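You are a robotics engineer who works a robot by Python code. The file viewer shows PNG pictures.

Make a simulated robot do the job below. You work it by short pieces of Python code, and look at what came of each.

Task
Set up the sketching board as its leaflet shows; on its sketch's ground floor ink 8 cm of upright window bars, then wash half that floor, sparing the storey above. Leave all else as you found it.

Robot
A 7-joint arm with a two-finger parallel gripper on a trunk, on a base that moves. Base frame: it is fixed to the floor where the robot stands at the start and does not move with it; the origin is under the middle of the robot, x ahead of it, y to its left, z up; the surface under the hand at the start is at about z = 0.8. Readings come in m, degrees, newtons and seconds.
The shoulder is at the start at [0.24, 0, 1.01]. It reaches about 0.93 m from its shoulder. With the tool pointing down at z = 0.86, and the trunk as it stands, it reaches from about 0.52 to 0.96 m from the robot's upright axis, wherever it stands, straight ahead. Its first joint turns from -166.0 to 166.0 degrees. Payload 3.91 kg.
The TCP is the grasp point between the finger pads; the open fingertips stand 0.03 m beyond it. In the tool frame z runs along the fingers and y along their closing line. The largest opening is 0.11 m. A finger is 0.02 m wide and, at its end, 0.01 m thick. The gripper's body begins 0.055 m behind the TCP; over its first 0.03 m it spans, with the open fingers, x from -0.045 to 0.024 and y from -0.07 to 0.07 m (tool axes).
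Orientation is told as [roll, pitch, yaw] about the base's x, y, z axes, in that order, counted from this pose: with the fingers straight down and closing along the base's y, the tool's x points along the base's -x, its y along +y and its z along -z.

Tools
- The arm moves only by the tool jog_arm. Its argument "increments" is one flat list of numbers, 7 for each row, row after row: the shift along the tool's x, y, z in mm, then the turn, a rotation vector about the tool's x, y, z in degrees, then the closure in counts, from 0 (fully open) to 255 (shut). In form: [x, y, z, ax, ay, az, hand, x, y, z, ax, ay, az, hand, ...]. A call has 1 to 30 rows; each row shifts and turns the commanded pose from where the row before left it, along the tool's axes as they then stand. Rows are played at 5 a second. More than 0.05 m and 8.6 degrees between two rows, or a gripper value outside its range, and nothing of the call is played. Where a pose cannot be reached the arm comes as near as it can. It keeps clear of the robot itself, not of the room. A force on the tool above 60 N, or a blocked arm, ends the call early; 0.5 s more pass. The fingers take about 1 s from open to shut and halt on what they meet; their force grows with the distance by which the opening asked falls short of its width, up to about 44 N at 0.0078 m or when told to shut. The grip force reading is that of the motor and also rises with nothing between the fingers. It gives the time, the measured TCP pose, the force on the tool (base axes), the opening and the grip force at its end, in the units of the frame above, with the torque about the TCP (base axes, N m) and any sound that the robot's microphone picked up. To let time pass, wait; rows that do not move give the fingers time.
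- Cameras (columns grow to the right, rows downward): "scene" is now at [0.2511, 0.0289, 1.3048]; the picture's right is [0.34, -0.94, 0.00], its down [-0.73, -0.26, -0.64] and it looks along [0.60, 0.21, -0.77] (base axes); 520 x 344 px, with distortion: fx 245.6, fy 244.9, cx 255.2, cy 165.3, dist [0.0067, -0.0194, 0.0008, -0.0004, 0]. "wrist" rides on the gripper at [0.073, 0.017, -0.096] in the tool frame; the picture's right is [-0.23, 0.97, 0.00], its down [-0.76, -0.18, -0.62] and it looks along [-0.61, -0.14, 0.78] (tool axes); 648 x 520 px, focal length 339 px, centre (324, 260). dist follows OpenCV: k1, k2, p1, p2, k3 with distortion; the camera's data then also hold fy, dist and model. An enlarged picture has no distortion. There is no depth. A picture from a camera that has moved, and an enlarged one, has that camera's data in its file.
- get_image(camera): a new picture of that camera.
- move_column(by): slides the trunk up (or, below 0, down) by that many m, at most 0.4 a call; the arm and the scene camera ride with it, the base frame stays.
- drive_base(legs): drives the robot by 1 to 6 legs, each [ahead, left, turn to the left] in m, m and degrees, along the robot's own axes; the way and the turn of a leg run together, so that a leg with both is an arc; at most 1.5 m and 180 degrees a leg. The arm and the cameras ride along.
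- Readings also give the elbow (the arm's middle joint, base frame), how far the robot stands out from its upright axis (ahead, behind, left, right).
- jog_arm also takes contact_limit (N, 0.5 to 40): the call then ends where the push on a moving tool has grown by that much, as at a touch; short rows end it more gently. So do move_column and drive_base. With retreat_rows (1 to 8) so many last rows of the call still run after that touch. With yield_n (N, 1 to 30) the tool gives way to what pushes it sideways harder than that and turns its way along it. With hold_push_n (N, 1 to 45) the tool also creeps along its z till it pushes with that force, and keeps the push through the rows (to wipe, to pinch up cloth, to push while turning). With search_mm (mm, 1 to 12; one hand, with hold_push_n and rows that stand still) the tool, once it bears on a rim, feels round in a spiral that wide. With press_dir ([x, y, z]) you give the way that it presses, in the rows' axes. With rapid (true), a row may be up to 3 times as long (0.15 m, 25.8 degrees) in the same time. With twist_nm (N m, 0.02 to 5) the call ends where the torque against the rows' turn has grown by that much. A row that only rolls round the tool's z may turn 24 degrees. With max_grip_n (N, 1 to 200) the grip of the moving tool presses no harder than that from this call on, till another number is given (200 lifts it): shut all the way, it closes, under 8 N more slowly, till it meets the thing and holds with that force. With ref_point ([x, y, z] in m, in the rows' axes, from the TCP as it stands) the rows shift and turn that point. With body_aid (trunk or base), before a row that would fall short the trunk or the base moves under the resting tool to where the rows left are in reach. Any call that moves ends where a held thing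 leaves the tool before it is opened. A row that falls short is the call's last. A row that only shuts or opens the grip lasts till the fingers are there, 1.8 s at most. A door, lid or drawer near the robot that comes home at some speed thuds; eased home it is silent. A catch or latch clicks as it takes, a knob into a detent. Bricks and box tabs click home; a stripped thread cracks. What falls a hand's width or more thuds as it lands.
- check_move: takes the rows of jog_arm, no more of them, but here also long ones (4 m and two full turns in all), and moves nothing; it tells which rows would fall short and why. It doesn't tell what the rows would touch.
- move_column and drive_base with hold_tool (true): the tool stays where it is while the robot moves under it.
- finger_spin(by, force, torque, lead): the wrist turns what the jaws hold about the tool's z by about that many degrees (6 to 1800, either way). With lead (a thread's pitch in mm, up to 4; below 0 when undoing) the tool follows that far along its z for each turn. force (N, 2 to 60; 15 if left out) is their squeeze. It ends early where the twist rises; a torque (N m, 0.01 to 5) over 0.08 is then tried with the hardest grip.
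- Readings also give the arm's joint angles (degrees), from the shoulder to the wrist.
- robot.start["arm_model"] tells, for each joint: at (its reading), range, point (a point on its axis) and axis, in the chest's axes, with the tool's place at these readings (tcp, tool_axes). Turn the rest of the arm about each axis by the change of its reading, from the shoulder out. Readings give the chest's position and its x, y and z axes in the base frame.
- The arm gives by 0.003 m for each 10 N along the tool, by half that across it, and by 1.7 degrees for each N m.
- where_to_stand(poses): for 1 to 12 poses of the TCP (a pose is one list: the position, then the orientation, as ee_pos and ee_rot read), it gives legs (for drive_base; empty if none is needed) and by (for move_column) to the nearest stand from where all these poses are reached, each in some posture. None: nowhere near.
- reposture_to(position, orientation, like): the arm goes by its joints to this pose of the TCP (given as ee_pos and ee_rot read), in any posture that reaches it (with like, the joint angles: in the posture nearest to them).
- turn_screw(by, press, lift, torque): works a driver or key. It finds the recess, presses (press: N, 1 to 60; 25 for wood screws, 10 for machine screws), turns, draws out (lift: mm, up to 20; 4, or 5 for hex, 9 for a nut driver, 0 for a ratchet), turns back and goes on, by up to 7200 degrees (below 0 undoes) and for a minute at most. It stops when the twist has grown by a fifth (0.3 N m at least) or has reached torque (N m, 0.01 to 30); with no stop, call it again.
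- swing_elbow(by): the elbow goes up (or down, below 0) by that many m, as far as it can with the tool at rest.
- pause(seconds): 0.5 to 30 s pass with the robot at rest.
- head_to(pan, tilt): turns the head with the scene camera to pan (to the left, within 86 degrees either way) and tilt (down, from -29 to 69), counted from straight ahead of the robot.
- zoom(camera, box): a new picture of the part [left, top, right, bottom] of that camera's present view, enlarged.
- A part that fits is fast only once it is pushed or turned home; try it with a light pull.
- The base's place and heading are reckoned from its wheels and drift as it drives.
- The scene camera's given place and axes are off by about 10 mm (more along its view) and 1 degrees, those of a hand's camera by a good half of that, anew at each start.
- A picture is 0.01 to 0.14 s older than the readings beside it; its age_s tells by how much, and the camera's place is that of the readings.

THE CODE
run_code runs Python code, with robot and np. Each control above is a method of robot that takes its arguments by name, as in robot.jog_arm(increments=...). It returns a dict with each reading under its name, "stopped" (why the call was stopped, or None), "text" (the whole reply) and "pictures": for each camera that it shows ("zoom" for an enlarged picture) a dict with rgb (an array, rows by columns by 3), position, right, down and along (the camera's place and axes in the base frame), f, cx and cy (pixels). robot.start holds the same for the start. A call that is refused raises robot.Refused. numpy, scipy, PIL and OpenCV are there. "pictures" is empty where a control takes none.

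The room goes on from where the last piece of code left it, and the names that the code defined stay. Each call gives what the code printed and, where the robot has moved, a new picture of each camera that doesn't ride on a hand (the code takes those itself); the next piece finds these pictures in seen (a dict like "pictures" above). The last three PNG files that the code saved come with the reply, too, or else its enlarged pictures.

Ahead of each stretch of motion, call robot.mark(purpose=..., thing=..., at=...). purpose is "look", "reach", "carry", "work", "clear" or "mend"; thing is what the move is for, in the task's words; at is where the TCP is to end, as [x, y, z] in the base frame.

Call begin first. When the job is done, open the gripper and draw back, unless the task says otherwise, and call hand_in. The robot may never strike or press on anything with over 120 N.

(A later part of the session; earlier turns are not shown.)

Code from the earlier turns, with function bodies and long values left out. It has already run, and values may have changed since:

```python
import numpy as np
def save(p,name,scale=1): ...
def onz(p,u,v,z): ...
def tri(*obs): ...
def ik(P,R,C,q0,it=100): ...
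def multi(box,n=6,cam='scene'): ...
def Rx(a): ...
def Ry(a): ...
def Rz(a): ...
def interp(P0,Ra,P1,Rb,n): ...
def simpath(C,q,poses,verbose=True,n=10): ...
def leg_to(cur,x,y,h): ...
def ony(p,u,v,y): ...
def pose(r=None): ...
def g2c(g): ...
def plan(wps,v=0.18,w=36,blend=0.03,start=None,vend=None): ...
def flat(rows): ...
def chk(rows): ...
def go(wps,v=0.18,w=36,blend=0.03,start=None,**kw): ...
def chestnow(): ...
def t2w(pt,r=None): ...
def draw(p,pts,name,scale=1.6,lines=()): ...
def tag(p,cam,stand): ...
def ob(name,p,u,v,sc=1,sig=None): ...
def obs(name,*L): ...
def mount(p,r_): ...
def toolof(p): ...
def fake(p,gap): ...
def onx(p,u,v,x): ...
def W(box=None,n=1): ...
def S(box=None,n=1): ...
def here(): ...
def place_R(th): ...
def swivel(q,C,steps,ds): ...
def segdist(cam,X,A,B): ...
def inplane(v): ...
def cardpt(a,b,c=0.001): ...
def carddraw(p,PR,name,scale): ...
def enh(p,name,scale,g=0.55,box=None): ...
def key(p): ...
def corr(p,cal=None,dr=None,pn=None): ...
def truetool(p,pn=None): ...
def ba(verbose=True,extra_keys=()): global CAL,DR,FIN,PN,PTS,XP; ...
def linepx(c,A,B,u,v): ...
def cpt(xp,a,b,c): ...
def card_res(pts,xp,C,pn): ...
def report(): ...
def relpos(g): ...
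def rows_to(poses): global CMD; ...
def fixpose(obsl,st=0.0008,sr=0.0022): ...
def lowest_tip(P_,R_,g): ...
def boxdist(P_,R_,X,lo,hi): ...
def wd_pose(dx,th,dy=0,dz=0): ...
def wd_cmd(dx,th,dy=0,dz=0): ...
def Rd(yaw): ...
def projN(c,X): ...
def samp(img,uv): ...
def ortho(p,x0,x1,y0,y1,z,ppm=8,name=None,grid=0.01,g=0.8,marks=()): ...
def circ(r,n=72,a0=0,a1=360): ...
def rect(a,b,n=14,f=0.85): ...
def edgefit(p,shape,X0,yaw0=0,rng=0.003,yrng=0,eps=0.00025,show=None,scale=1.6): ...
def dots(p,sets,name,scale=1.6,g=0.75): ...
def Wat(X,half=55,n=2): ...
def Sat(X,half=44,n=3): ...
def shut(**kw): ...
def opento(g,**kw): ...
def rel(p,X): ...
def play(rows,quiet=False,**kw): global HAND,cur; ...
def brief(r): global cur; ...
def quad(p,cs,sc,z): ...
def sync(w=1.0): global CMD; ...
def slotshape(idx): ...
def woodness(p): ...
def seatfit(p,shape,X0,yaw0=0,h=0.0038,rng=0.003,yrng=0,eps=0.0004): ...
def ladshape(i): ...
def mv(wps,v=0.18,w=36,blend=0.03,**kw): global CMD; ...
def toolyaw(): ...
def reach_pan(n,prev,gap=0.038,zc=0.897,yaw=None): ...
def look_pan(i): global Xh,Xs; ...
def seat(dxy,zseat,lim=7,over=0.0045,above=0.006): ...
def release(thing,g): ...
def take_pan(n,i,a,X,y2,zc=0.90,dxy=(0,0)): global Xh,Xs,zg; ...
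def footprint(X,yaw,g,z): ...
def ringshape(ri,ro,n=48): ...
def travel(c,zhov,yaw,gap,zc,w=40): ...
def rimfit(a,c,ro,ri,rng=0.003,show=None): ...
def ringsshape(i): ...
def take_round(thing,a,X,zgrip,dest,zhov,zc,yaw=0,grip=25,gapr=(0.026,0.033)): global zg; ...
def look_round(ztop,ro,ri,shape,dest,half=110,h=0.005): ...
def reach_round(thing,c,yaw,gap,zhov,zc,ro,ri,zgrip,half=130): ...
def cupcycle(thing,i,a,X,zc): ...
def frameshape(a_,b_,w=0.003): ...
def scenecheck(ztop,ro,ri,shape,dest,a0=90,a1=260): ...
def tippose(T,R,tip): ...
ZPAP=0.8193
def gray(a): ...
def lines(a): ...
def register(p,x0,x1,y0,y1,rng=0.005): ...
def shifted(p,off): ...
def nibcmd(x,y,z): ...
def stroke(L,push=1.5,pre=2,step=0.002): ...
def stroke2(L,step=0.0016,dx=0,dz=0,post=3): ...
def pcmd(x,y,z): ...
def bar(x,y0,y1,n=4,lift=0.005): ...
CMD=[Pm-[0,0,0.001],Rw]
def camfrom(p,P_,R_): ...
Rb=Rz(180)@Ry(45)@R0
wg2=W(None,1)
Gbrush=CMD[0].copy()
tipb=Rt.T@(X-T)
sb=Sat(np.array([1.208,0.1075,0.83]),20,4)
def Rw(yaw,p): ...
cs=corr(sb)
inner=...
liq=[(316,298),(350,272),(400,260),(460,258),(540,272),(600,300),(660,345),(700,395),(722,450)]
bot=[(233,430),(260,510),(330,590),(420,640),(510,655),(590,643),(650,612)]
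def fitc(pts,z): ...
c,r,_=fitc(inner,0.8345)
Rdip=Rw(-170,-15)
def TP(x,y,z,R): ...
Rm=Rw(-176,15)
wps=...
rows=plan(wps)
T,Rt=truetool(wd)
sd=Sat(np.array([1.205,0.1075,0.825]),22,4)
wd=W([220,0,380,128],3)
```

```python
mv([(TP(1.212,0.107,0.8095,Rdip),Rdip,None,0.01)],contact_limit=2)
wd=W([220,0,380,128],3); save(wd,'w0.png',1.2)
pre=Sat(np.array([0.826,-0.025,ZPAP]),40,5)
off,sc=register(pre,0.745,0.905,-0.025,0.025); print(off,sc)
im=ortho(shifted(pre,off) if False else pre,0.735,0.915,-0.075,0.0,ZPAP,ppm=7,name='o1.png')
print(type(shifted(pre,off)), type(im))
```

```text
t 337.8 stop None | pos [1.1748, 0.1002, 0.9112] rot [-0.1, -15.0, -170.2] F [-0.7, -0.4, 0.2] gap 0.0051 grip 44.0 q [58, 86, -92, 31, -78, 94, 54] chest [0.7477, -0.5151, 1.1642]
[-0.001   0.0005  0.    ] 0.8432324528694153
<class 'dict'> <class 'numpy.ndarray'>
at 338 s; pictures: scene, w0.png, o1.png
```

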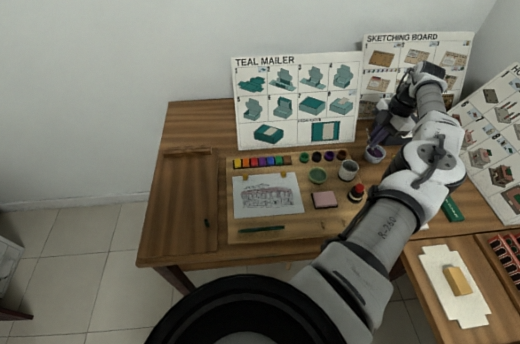

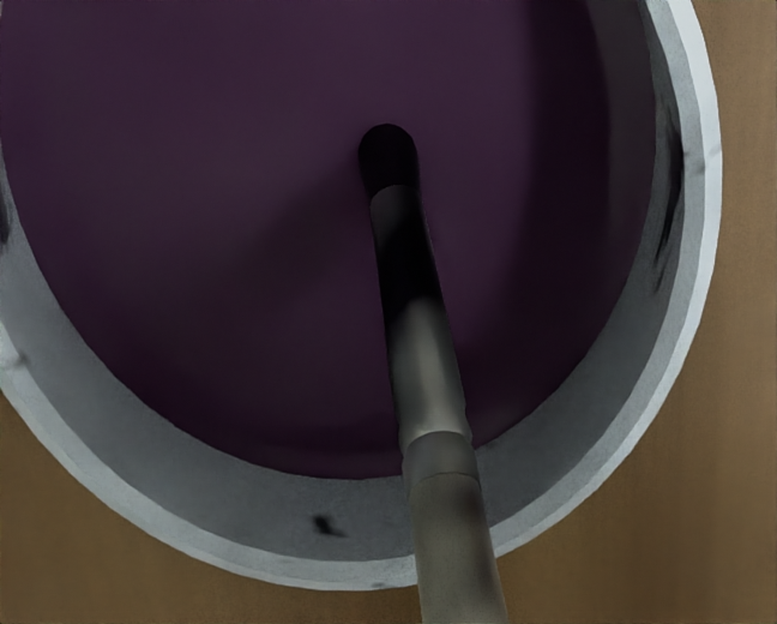

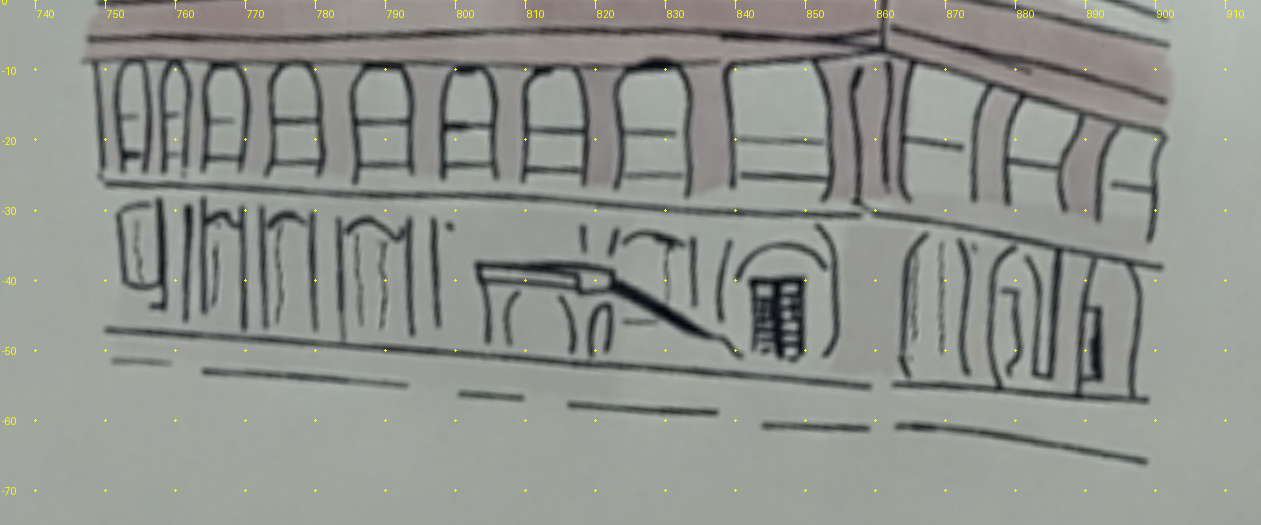

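```python
Rp=Rw(-180,-20)
def gl(x): return np.interp(x,[0.751,0.788,0.81,0.835,0.861,0.90],[-0.048,-0.050,-0.0515,-0.053,-0.055,-0.0567])
def tl(x): return np.interp(x,[0.751,0.80,0.835,0.860,0.882,0.902],[-0.0272,-0.0285,-0.0302,-0.0305,-0.034,-0.0377])
Rm=Rw(-175,-17)
wps=[(TP(1.210,0.107,0.850,Rdip),Rdip,None,0.06),
     (TP(1.19,0.08,0.895,Rdip),Rdip,None,0.15),
     (TP(1.05,-0.02,0.897,Rm),Rm,None,0.18),
     (TP(0.93,-0.05,0.86,Rp),Rp,None,0.18),
     (TP(0.897,gl(0.897)+0.005,ZPAP+0.006,Rp),Rp,None,0.08)]
C=chestnow(); q=np.array(cur['joint angles'])
simpath(C,q,[(a,b) for a,b,_,_ in wps]+[(TP(0.753,-0.044,ZPAP,Rp),Rp)])
rows=plan(wps); print(len(rows)); chk(rows)
robot.mark(purpose='carry',thing='loaded brush to the ground floor',at=[float(v) for v in wps[-1][0]])
mv(wps)
print(t2w(tipb))
wp=W([200,0,420,176],3); save(wp,'w0.png',1.5)
sp=Sat(np.array([0.88,-0.045,0.825]),22,4); save(sp,'s1.png',2)
```

```text
[ 59.  89. -91.  34. -77.  97.  56.] [ 1.04 -0.2   1.16] 0.0
    [ 69.  93. -89.  53. -75.  99.  65.] [ 1.07 -0.25  1.18] 0.0001
    [ 89.  91. -86. 100. -72.  92.  97.] [ 1.11 -0.38  1.17] 0.0
    [ 91.  87. -89. 119. -74.  83. 117.] [ 1.11 -0.38  1.15] 0.0
    [ 89.  85. -94. 122. -79.  79. 121.] [ 1.11 -0.37  1.13] 0.0
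    [ 71.  84. -95. 128. -87.  73. 145.] [ 1.08 -0.27  1.12] 0.0
18
18 rows: every row is in reach
t 341.8 stop None | pos [0.8674, -0.0517, 0.9311] rot [0.2, -20.1, 179.8] F [0.6, 0.3, -0.2] gap 0.0051 grip 44.0 q [89, 85, -94, 122, -79, 79, 121] chest [0.747, -0.5157, 1.1663]
[ 0.8969 -0.0523  0.8264]
at 342 s; pictures: scene, w0.png, s1.png
```

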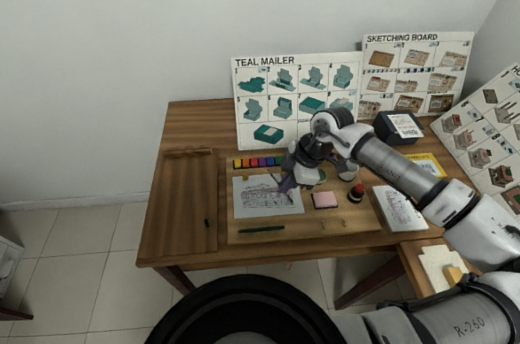

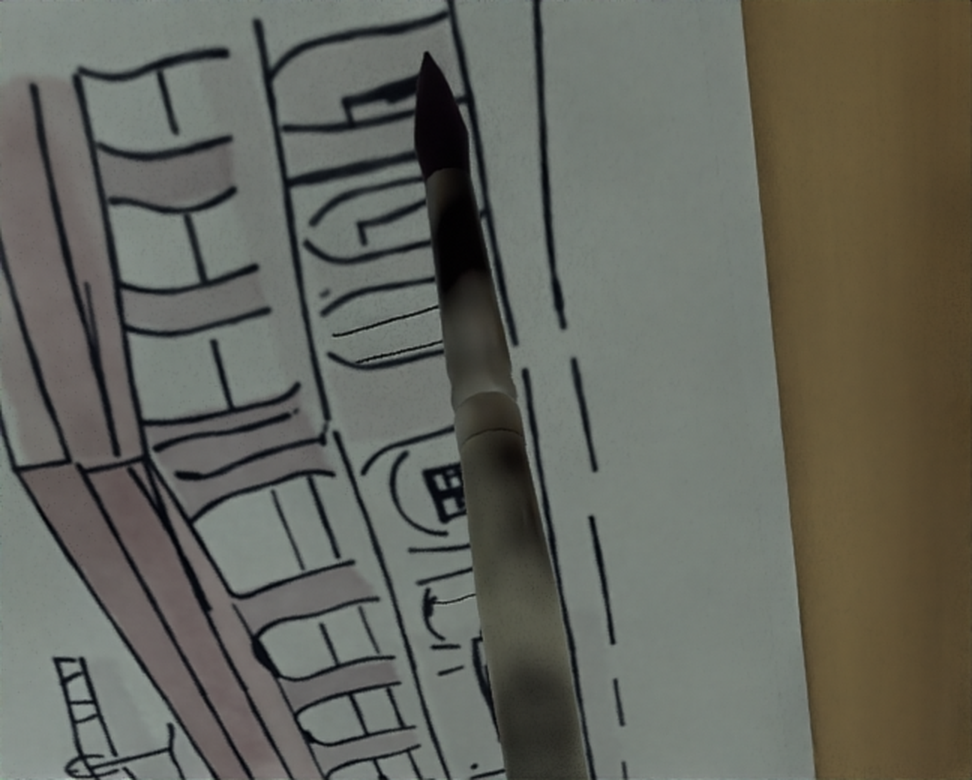

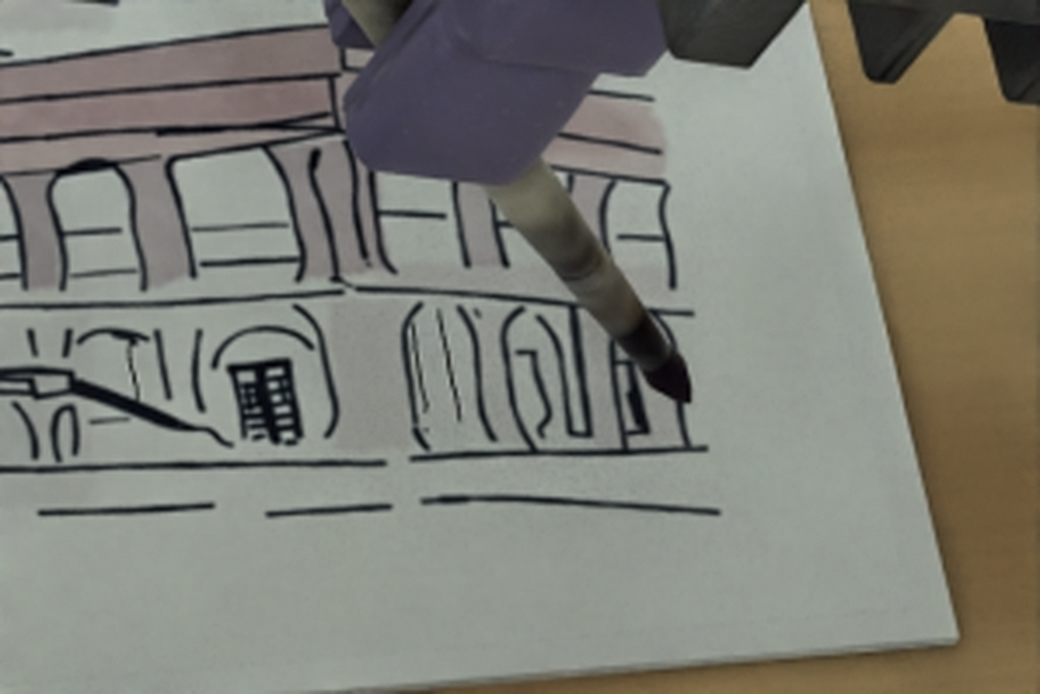

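```python
ow,scw=register(wp,0.835,0.90,-0.04,0.005); os_,scs=register(sp,0.82,0.90,-0.066,-0.028); print(ow,scw,os_,scs)
cw=shifted(wp,ow); cs=shifted(sp,os_)
print(onz(cw,447/1.5,14/1.5,ZPAP),onz(cs,687/2,449/2,ZPAP))
print(onz(cw,257/1.5,19/1.5,ZPAP),onz(cs,693/2,313/2,ZPAP))
print(onz(cw,563/1.5,328/1.5,ZPAP),onz(cs,422/2,501/2,ZPAP))
Xt,res=tri((cw,427/1.5,52/1.5),(cs,689/2,403/2)); print(Xt,res)
T,Rt=truetool(wp); print('model',T+Rt@tipb,'cmd',CMD[0]+CMD[1]@tipb)
```

```text
[0.0004 0.0002 0.    ] 0.9120177626609802 [-0.0013  0.0002  0.    ] 0.8995503187179565
[ 0.8981 -0.0566  0.8193] [ 0.8979 -0.0571  0.8193]
[ 0.9024 -0.0383  0.8193] [ 0.9024 -0.0382  0.8193]
[ 0.8642 -0.0609  0.8193] [ 0.8643 -0.061   0.8193]
[ 0.898  -0.0542  0.8256] [0.0, 0.0]
model [ 0.8982 -0.0535  0.8257] cmd [ 0.897  -0.0516  0.8253]
at 342 s; pictures: none, as the robot has not moved
```

```python
OFFB=np.array([0.001,-0.0024,0.0003])
def TPP(x,y,z,R=None):
    R=Rp if R is None else R
    return TP(x-OFFB[0],y-OFFB[1],z-OFFB[2],R)
robot.mark(purpose='work',thing='wash the ground floor',at=[float(v) for v in TPP(0.753,-0.044,ZPAP-0.002)])
x0=0.898;y0=gl(x0)+0.0045
ps=[(TPP(x0,y0,ZPAP+h),Rp,255) for h in (0.004,0.0025,0.0015,0.001,0.0005,0,-0.0005,-0.001,-0.0015,-0.002)]
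play(rows_to(ps),contact_limit=1.5)
print(cur['text'])
print(t2w(tipb))
wp=W([240,0,360,96],3); save(wp,'w0.png',1.5)
sp=Sat(np.array([0.89,-0.048,0.82]),14,4); save(sp,'s1.png',2)
```

```text
t 344.3 stop stopped in row 10: the force on the tool changed by as much as was asked; the commanded pose now lies on the row's line, as far along as the tool got | pos [0.8682, -0.0501, 0.9246] rot [0.2, -20.2, 179.8] F [0.8, -0.3, 0.4] gap 0.0051 grip 44.0 q [88, 84, -95, 121, -80, 78, 121] chest [0.747, -0.5159, 1.1664]
   >> stopped in row 10: the force on the tool changed by as much as was asked; the commanded pose now lies on the row's line, as far along as the tool got
t: 344.3
ee_pos: [0.8682, -0.0501, 0.9246]
ee_rot: [0.2, -20.2, 179.8]
contact_force: [0.8, -0.3, 0.4]
moment: [0.0, -0.04, -0.02]
finger_gap: 0.0051
grip_force: 44.0
joint angles: [88.4, 84.5, -94.6, 121.1, -79.8, 78.2, 121.1]
elbow: [1.1052, -0.3742, 1.1263]
joints allow a turn about the tool's z of: [50.0, -290.0]
trunk travel left (down, up): [-0.68, 0.002]
robot x, y, heading: [0.7481, -0.657, 89.9]
stands out: [0.662, 0.34, 0.34, 0.426]
chest position: [0.747, -0.5159, 1.1664]
chest axes: [[0.0022, 1.0, 0.0001], [-1.0, 0.0022, 0.0], [0.0, -0.0001, 1.0]]
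head pan, tilt: [-4.9, 51.9]
stopped in row 10: the force on the tool changed by as much as was asked; the commanded pose now lies on the row's line, as far along as the tool got
[ 0.8976 -0.0507  0.8198]
at 344 s; pictures: scene, w0.png, s1.png
```

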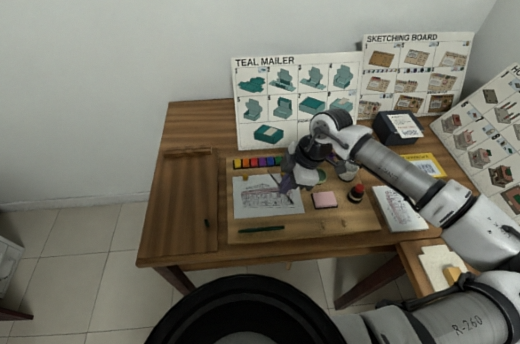

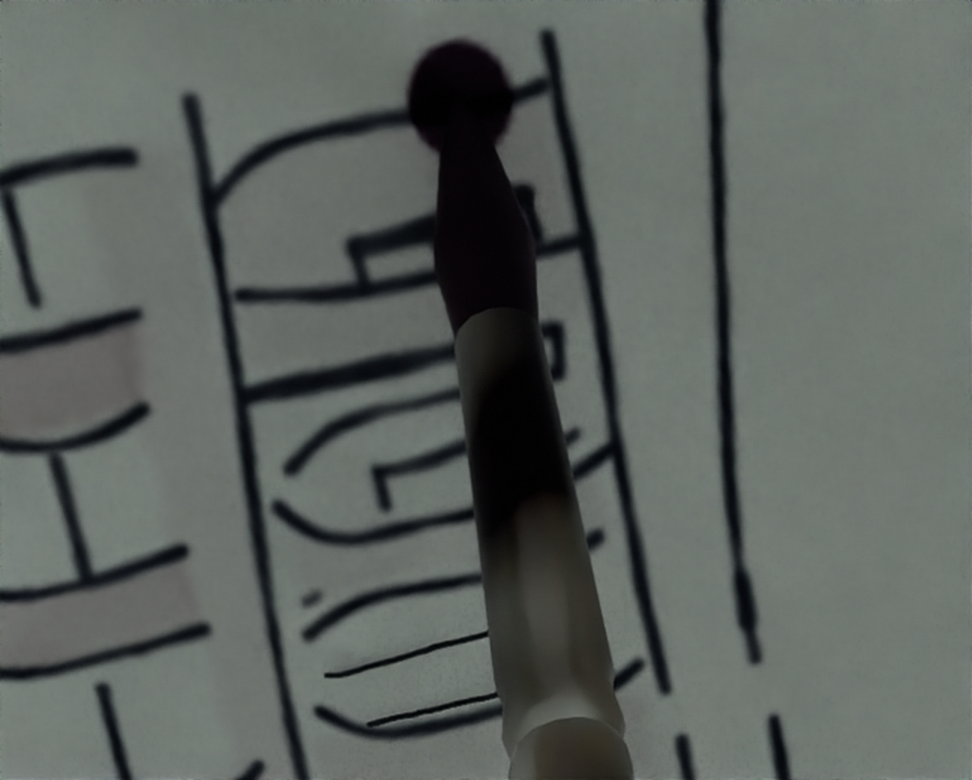

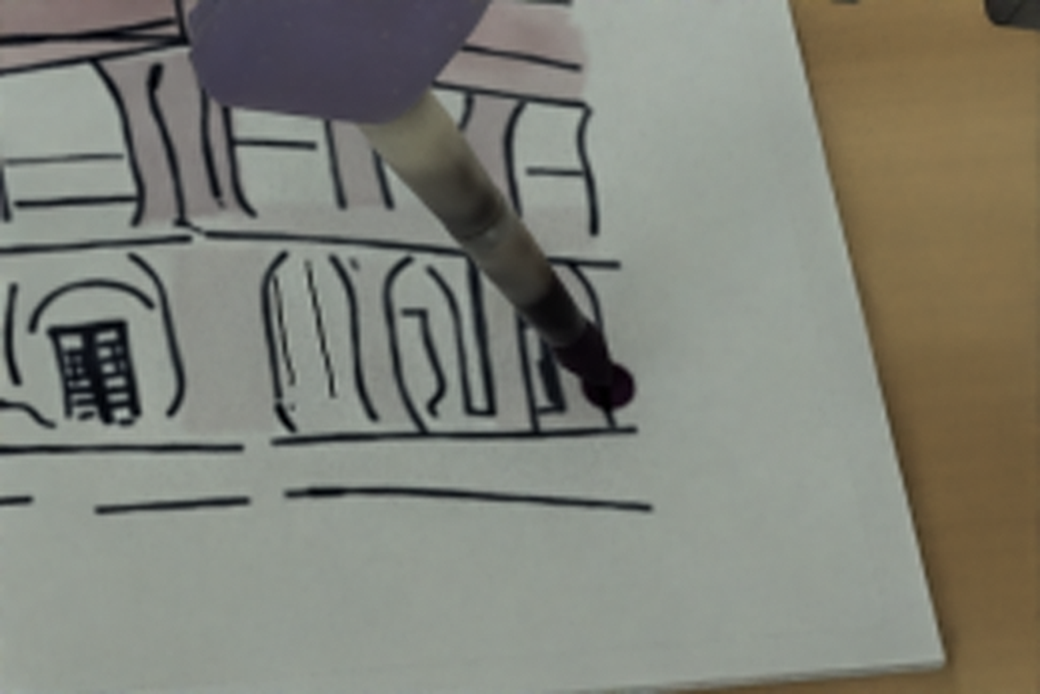

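```python
CMD[0]=TPP(x0,y0,ZPAP-0.0003)
def band(xa,xb,dy,h,step=0.005):
    n=int(np.ceil(abs(xb-xa)/step))
    return [(TPP(x,gl(x)+(dy(x) if callable(dy) else dy),ZPAP+(h(x) if callable(h) else h)),Rp,255) for x in np.linspace(xa,xb,n+1)[1:]]
ps=band(x0,0.826,0.0037,-0.0012)
play(rows_to(ps),contact_limit=7)
print(t2w(tipb),cur['contact_force'])
wp=W([200,0,420,176],3); save(wp,'w0.png',1.5)
sp=Sat(np.array([0.855,-0.048,0.82]),22,4); save(sp,'s1.png',2)
```

```text
t 347.7 stop None | pos [0.7961, -0.0458, 0.9236] rot [0.1, -20.1, 179.8] F [0.2, -0.2, 1.3] gap 0.005 grip 43.8 q [81, 85, -95, 126, -83, 75, 133] chest [0.7469, -0.5158, 1.1664]
[ 0.8256 -0.0462  0.8189] [0.2, -0.2, 1.3]
at 348 s; pictures: scene, w0.png, s1.png
```

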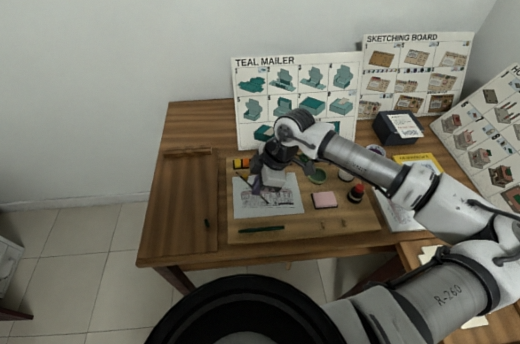

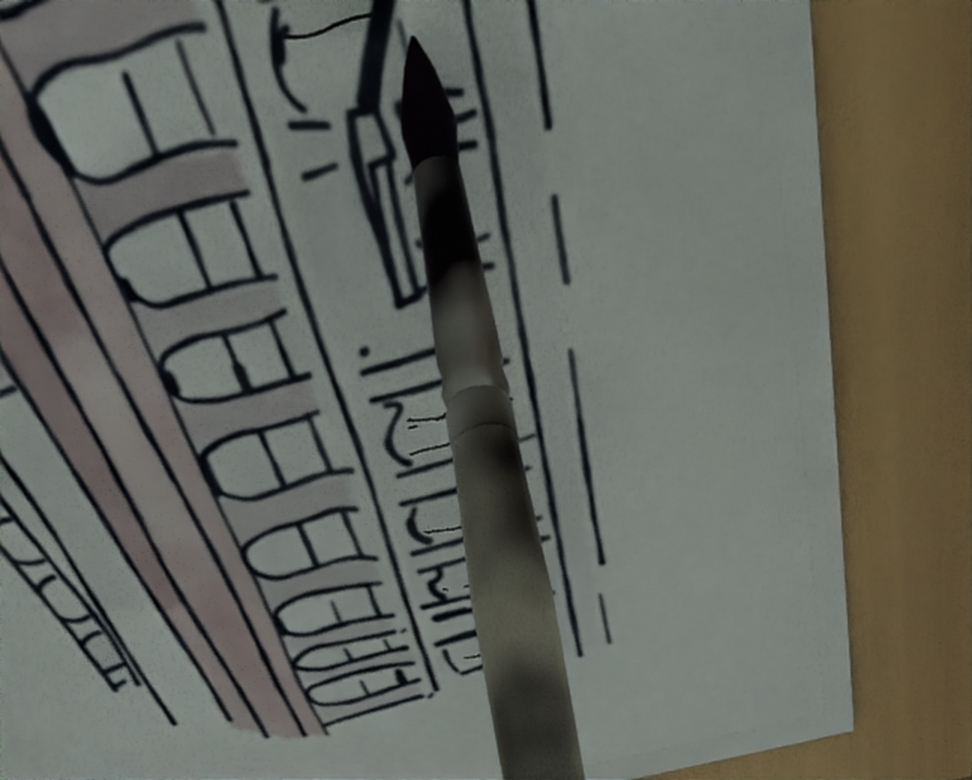

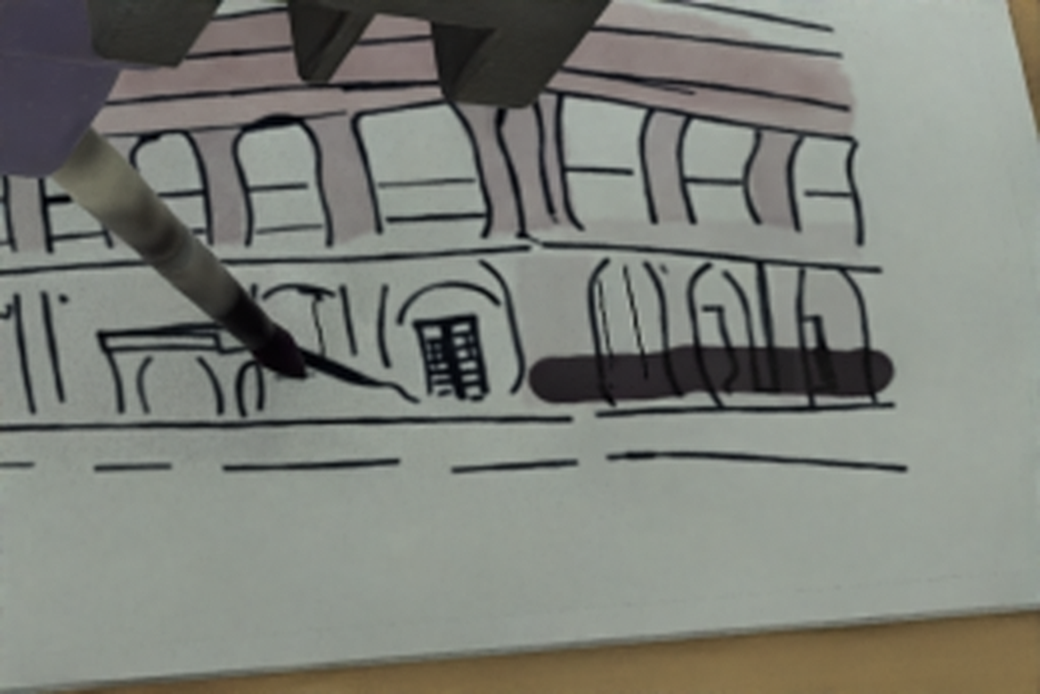

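```python
ow,scw=register(wp,0.755,0.825,-0.035,0.005); os_,scs=register(sp,0.81,0.90,-0.068,-0.058); print(ow,scw,os_,scs)
os2,scs2=register(sp,0.83,0.90,-0.04,-0.012); print(os2,scs2)
cw=shifted(wp,ow); cs=shifted(sp,os2)
Xt,res=tri((cw,413/1.5,37/1.5),(cs,306/2,377/2)); print(Xt,res)
T,Rt=truetool(wp); print('model',T+Rt@tipb,'cmd',CMD[0]+CMD[1]@tipb)
print('tip in tool',Rt.T@(Xt-T), tipb)
ortho(cs,0.78,0.915,-0.07,-0.02,ZPAP,ppm=9,name='o1.png')
wz=W([260,0,340,64],3); save(wz,'w0.png',1.5)
sz=Sat(Xt,10,4); save(sz,'s1.png',2)
```

```text
[-0.0006  0.0019  0.    ] 0.8708339929580688 [-0.0026 -0.      0.    ] 0.8743016123771667
[-0.0016 -0.0001  0.    ] 0.921100914478302
[ 0.829  -0.0477  0.8212] [0.0005, 0.0005]
model [ 0.8265 -0.0465  0.8197] cmd [ 0.825  -0.0464  0.8178]
tip in tool [0.0656 0.0014 0.0858] [0.0637 0.0002 0.0882]
at 348 s; pictures: o1.png, w0.png, s1.png
```

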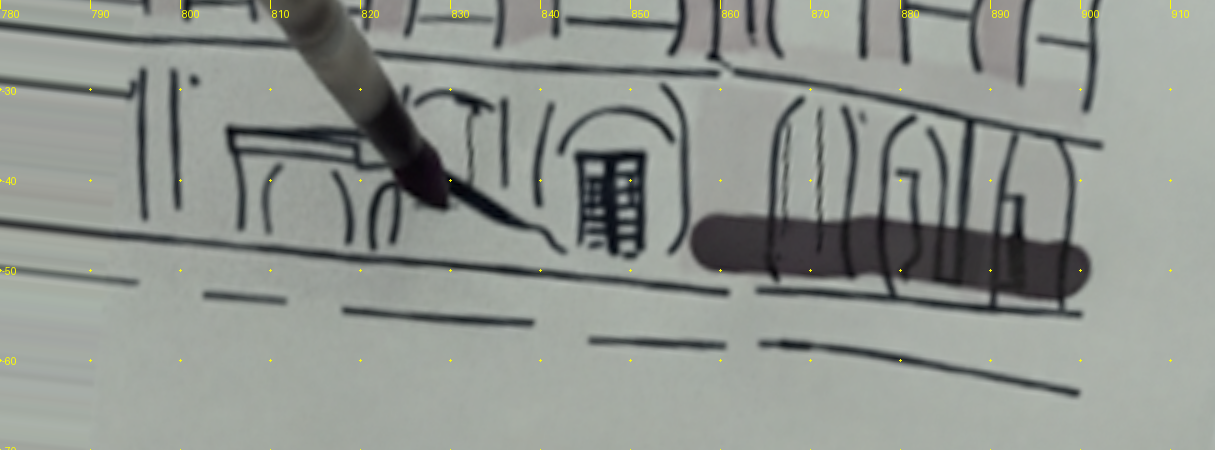

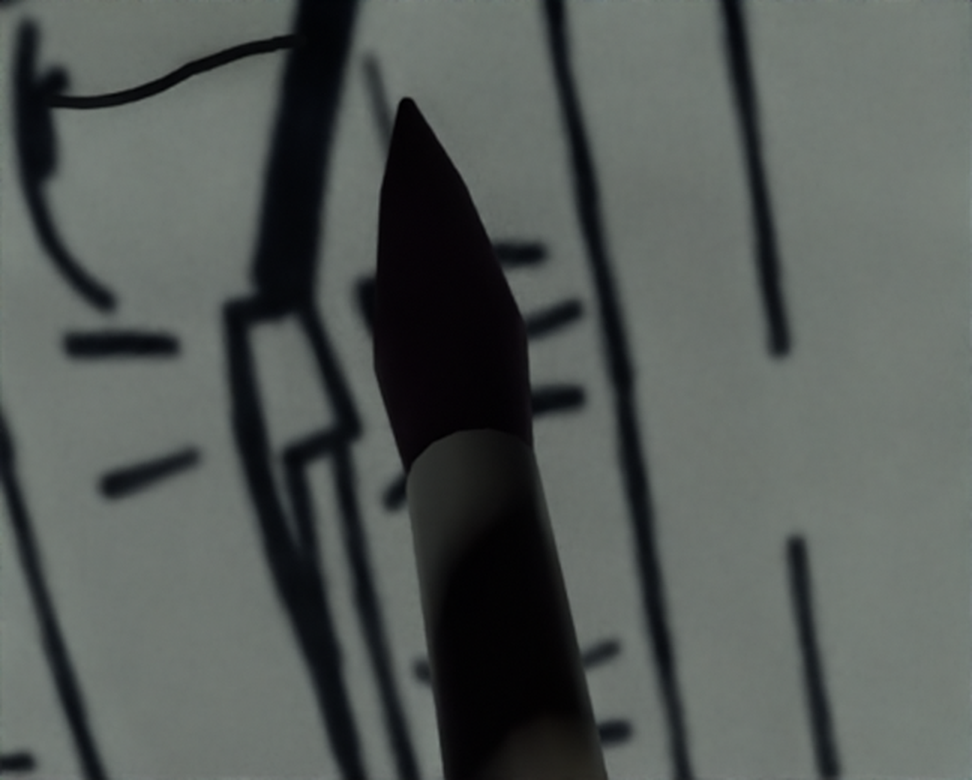

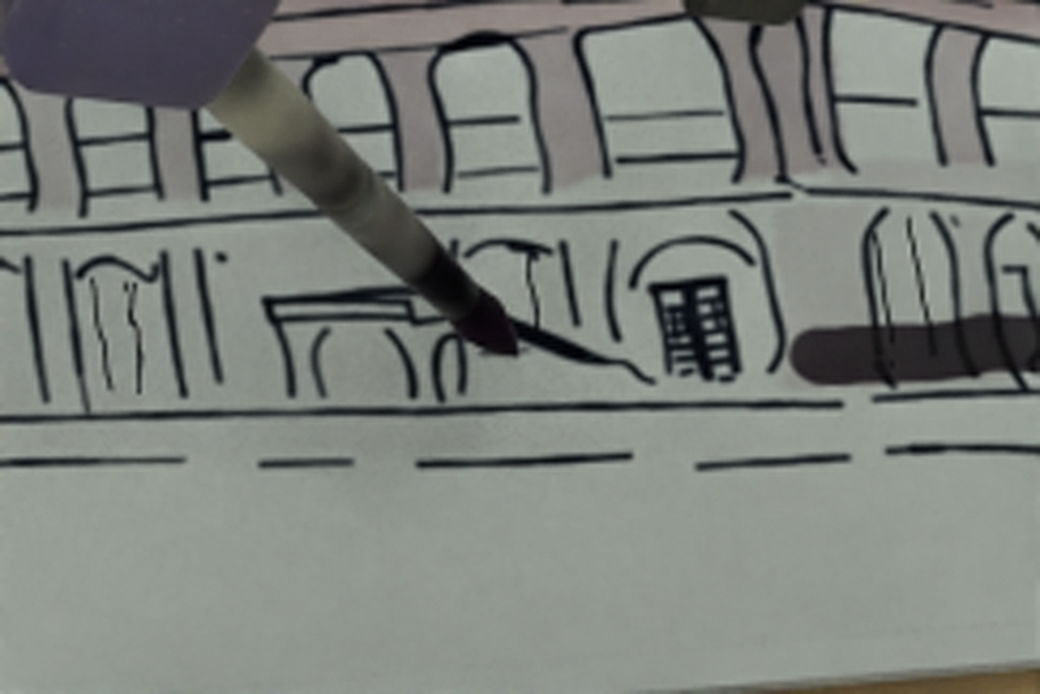

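```python
PIV=np.array([-0.004,0,0.025])
LB=np.linalg.norm(np.array([0.0637,0.0002,0.0882])-PIV)
def tipfrom(p,u,v):
    T,Rt=truetool(p); c=corr(p)
    A=onz(c,u,v,0.80);B=onz(c,u,v,0.90)
    A=Rt.T@(A-T);B=Rt.T@(B-T)
    s=np.linspace(0,1,2001)[:,None]; P=A+(B-A)*s
    d=np.abs(np.linalg.norm(P-PIV,axis=1)-LB)
    i=np.argmin(d+1e3*(P[:,2]<0.06)); return P[i],P[np.argmin(np.abs(P[:,1]))]
print(LB,tipfrom(wp,413/1.5,37/1.5),tipfrom(wz,407/1.5,98/1.5))
print(tipfrom(wg2,473/1.6,20/1.6))
# scene tip + local features
osz,sc=register(sz,0.79,0.855,-0.064,-0.04); print(osz,sc)
owz,sc=register(wz,0.812,0.830,-0.046,-0.03,0.003); print(owz,sc)
for o in (owz,):
    Xt,res=tri((shifted(wz,o),407/1.5,98/1.5),(shifted(sz,osz),517/2,355/2)); print(Xt,res)
    T,Rt=truetool(wz); print(Rt.T@(Xt-o-T))
```

```text
0.09261517154332762 (array([ 0.0653, -0.0002,  0.0864]), array([ 0.0654, -0.    ,  0.0843])) (array([ 0.0654, -0.0001,  0.0863]), array([0.0655, 0.    , 0.0846]))
(array([0.0637, 0.0002, 0.0882]), array([ 0.0637, -0.    ,  0.09  ]))
[-0.0019  0.0004  0.    ] 0.9003068804740906
[-0.0006  0.0014  0.    ] 0.8704361915588379
[ 0.829  -0.0474  0.8201] [0.0001, 0.0001]
[0.0665 0.0025 0.0867]
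at 348 s; pictures: none, as the robot has not moved
```

```python
tipb=np.array([0.0654,-0.0001,0.0863])
OFFB=np.array([0.0012,-0.0012,0.0009])
xs=0.7545
mv([(TPP(0.815,gl(0.815)+0.004,ZPAP+0.005),Rp,None,0.08),(TPP(xs+0.006,gl(xs)+0.0037,ZPAP+0.005),Rp,None,0.08),(TPP(xs,gl(xs)+0.0037,ZPAP+0.003),Rp,None,0.03)],blend=0.005)
def meas(name='',wwin=None,swin=None):
    tp=CMD[0]+CMD[1]@tipb
    wz=W([250,0,350,80],3); sz=Sat(tp,12,4)
    save(wz,'w0.png',1.5); save(sz,'s1.png',2)
    return wz,sz,tp
wz,sz,tp=meas(); print(tp,t2w(tipb))
```

```text
t 349.3 stop None | pos [0.7226, -0.0426, 0.9264] rot [0.1, -20.2, 179.8] F [0.3, 0.1, 0.1] gap 0.005 grip 44.1 q [71, 85, -95, 128, -86, 72, 145] chest [0.7481, -0.5152, 1.1632]
[ 0.7533 -0.0433  0.8214] [ 0.7542 -0.0428  0.8228]
at 349 s; pictures: scene, w0.png, s1.png
```

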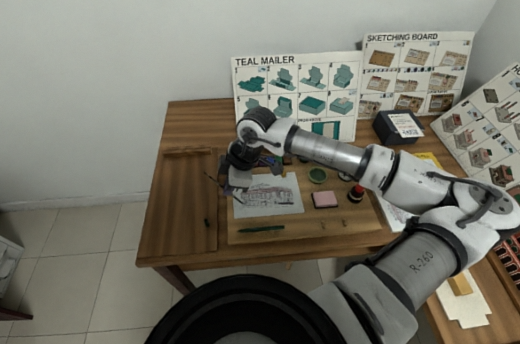

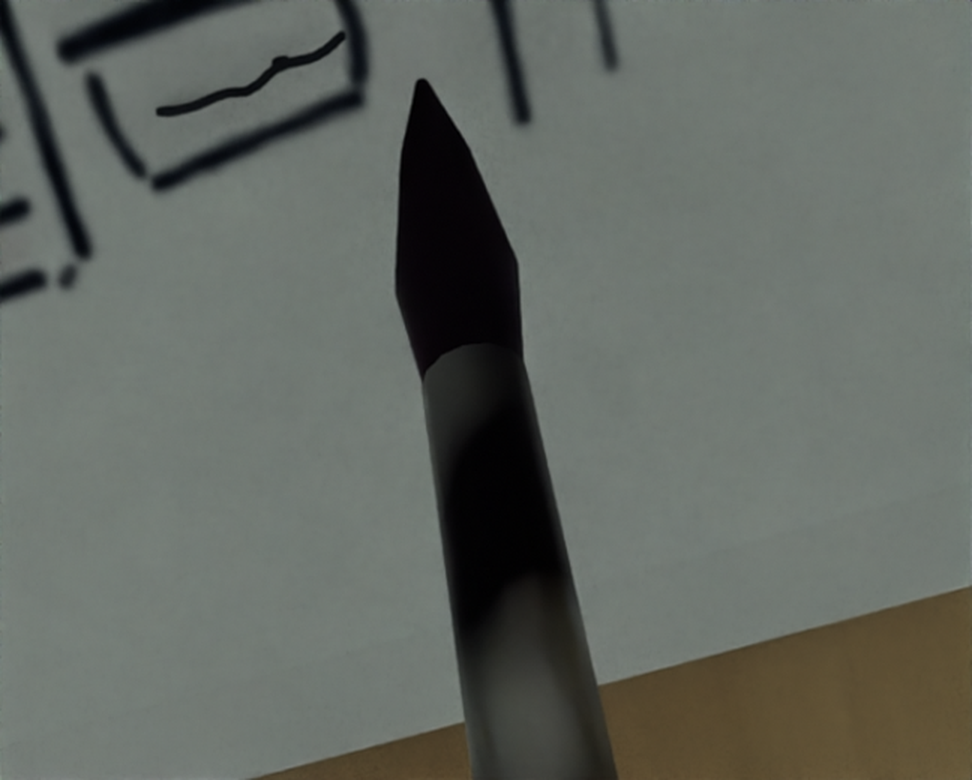

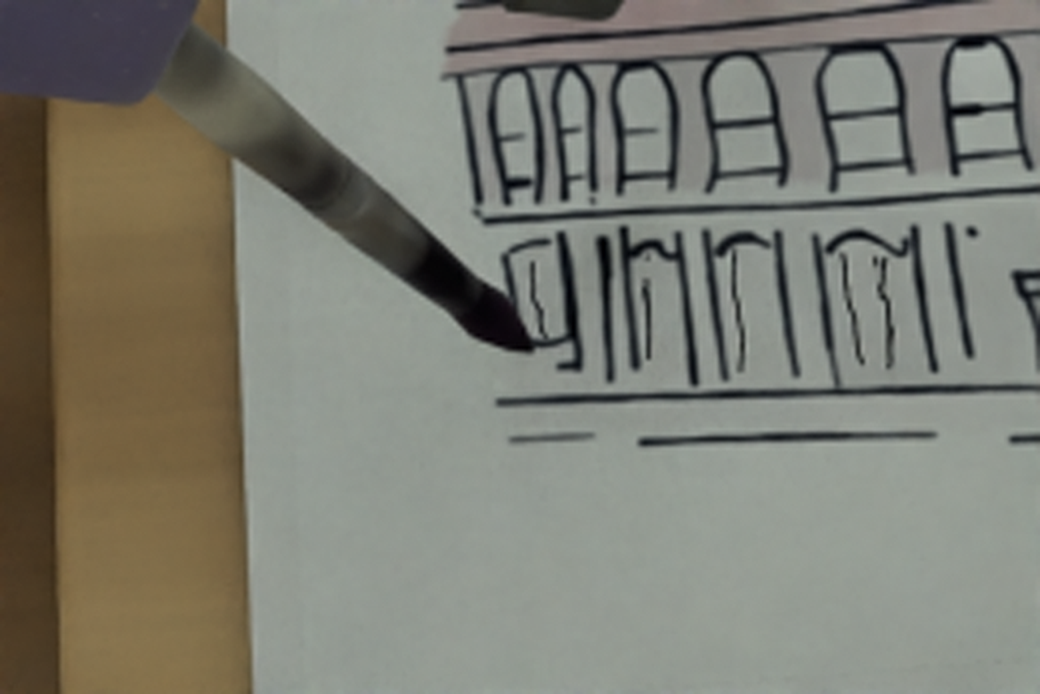

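```python
A=np.array([0.751,-0.048,ZPAP])
ow=onz(corr(wz),524/1.5,121/1.5,ZPAP)-A; os_=onz(corr(sz),499/2,403/2,ZPAP)-A
print(ow,os_)
Xt,res=tri((shifted(wz,ow),422/1.5,79/1.5),(shifted(sz,os_),533/2,350/2)); print(Xt,res,Xt-tp)
print(onz(shifted(wz,ow),524/1.5,121/1.5,ZPAP))
print(tipfrom(wz,422/1.5,79/1.5))
```

```text
[-0.0014  0.0019  0.    ] [-0.0013  0.0009  0.    ]
[ 0.7549 -0.0443  0.8225] [0.0001, 0.0001] [ 0.0016 -0.001   0.0011]
[ 0.751  -0.048   0.8193]
(array([ 0.0654, -0.0002,  0.0863]), array([0.0655, 0.    , 0.0842]))
at 349 s; pictures: none, as the robot has not moved
```

```python
def zoff(x): return np.interp(x,[0.755,0.83,0.898],[0.0011,0.0010,0.0004])
def TPP(x,y,z,R=None):
    R=Rp if R is None else R
    return TP(x-0.0014,y+0.0011,z-zoff(x),R)
robot.mark(purpose='work',thing='wash the ground floor',at=[float(v) for v in TPP(0.864,gl(0.864)+0.004,ZPAP)])
xs=0.754
ps=[(TPP(xs,gl(xs)+0.0037,ZPAP+h),Rp,255) for h in (0.001,0.0,-0.0007)]+band(xs,0.864,lambda x:np.interp(x,[0.83,0.864],[0.0037,0.0042]),-0.0008)
print(len(ps))
play(rows_to(ps),contact_limit=7)
print(t2w(tipb),cur['contact_force'])
wz=W([250,0,350,80],3); save(wz,'w0.png',1.5)
sp=Sat(np.array([0.826,-0.045,0.82]),30,4); save(sp,'s1.png',2)
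```

```text
25
t 351.1 stop stopped in row 7: the force on the tool changed by as much as was asked; the commanded pose now lies on the row's line, as far along as the tool got | pos [0.7295, -0.0431, 0.9228] rot [0.2, -20.1, 179.7] F [0.6, -0.2, 0.2] gap 0.005 grip 43.3 q [72, 85, -96, 128, -86, 72, 144] chest [0.7482, -0.5154, 1.1632]
   >> stopped in row 7: the force on the tool changed by as much as was asked; the commanded pose now lies on the row's line, as far along as the tool got
[ 0.7613 -0.0435  0.8193] [0.6, -0.2, 0.2]
at 351 s; pictures: scene, w0.png, s1.png
```

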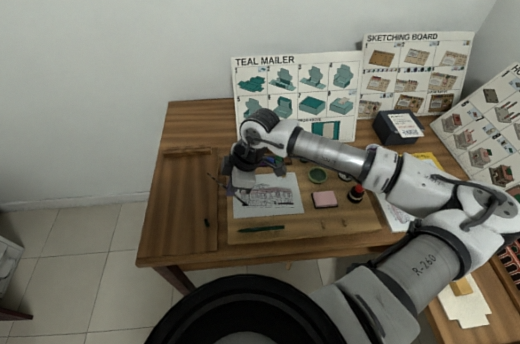

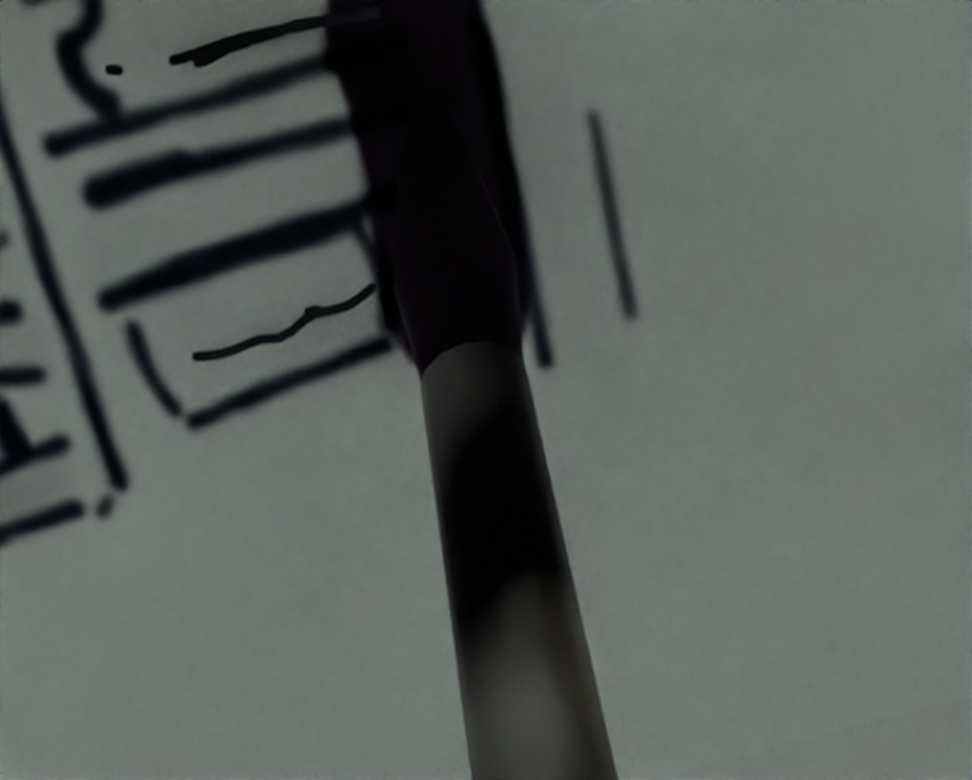

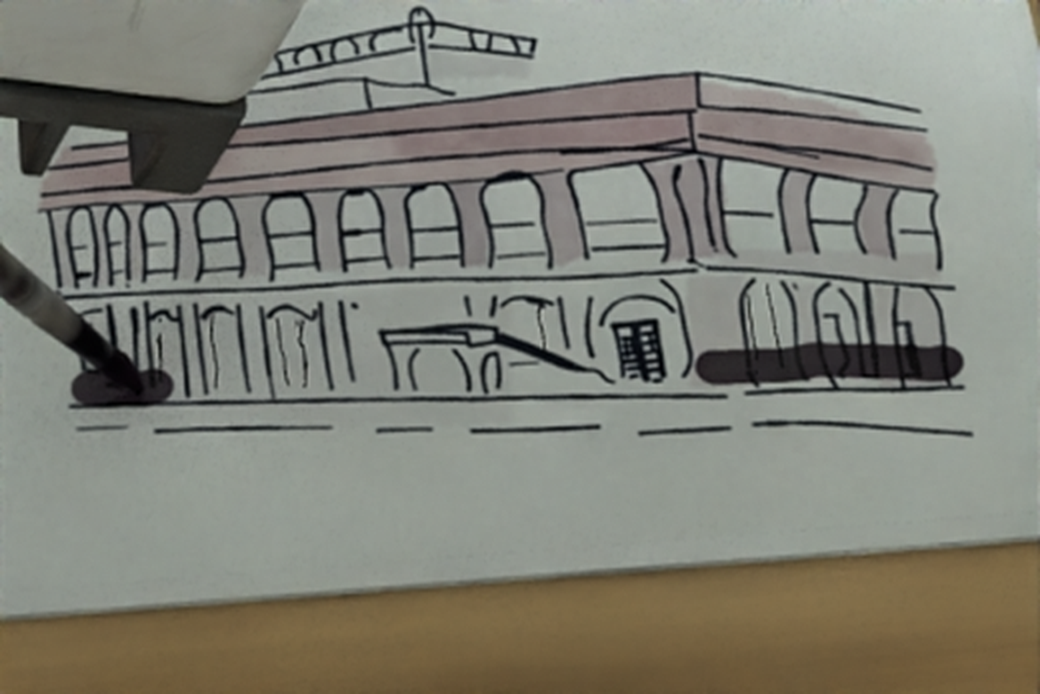

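```python
ow=onz(corr(wz),545/1.5,362/1.5,ZPAP)-A
Xt=onz(shifted(wz,ow),421/1.5,77/1.5,ZPAP); print(ow,Xt,Xt[1]-gl(Xt[0]))
print(cur['text'])
```

```text
[-0.0008  0.0026  0.    ] [ 0.7634 -0.0459  0.8193] 0.002775061892884588
t: 351.1
ee_pos: [0.7295, -0.0431, 0.9228]
ee_rot: [0.2, -20.1, 179.7]
contact_force: [0.6, -0.2, 0.2]
moment: [0.0, -0.04, 0.02]
finger_gap: 0.005
grip_force: 43.3
joint angles: [72.3, 85.0, -95.5, 128.1, -85.7, 72.4, 144.4]
elbow: [1.0791, -0.2717, 1.1266]
joints allow a turn about the tool's z of: [30.0, -310.0]
trunk travel left (down, up): [-0.678, 0.005]
robot x, y, heading: [0.7481, -0.6569, 89.9]
stands out: [0.668, 0.34, 0.34, 0.398]
chest position: [0.7482, -0.5154, 1.1632]
chest axes: [[0.0022, 1.0, 0.0002], [-1.0, 0.0022, 0.0001], [0.0001, -0.0002, 1.0]]
head pan, tilt: [-4.9, 51.9]
stopped in row 7: the force on the tool changed by as much as was asked; the commanded pose now lies on the row's line, as far along as the tool got
at 351 s; pictures: none, as the robot has not moved
```

```python
CMD[0]=TPP(0.7634,gl(0.7634)+0.0037,ZPAP)
ps=band(0.7634,0.812,0.0042,-0.0002)
play(rows_to(ps),contact_limit=8)
print(t2w(tipb),cur['contact_force'],cur['moment'])
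wz=W([250,0,350,80],3); save(wz,'w0.png',1.5)
sp=Sat(np.array([0.826,-0.045,0.82]),30,4); save(sp,'s1.png',2)
```

```text
t 352.5 stop stopped in row 4: the force on the tool changed by as much as was asked; the commanded pose now lies on the row's line, as far along as the tool got | pos [0.7409, -0.0438, 0.9232] rot [0.3, -20.1, 179.7] F [0.2, -0.3, 2.2] gap 0.005 grip 43.5 q [74, 85, -96, 128, -85, 73, 143] chest [0.7482, -0.5155, 1.1632]
   >> stopped in row 4: the force on the tool changed by as much as was asked; the commanded pose now lies on the row's line, as far along as the tool got
[ 0.7727 -0.0443  0.8197] [0.2, -0.3, 2.2] [-0.04, -0.07, -0.03]
at 352 s; pictures: scene, w0.png, s1.png
```

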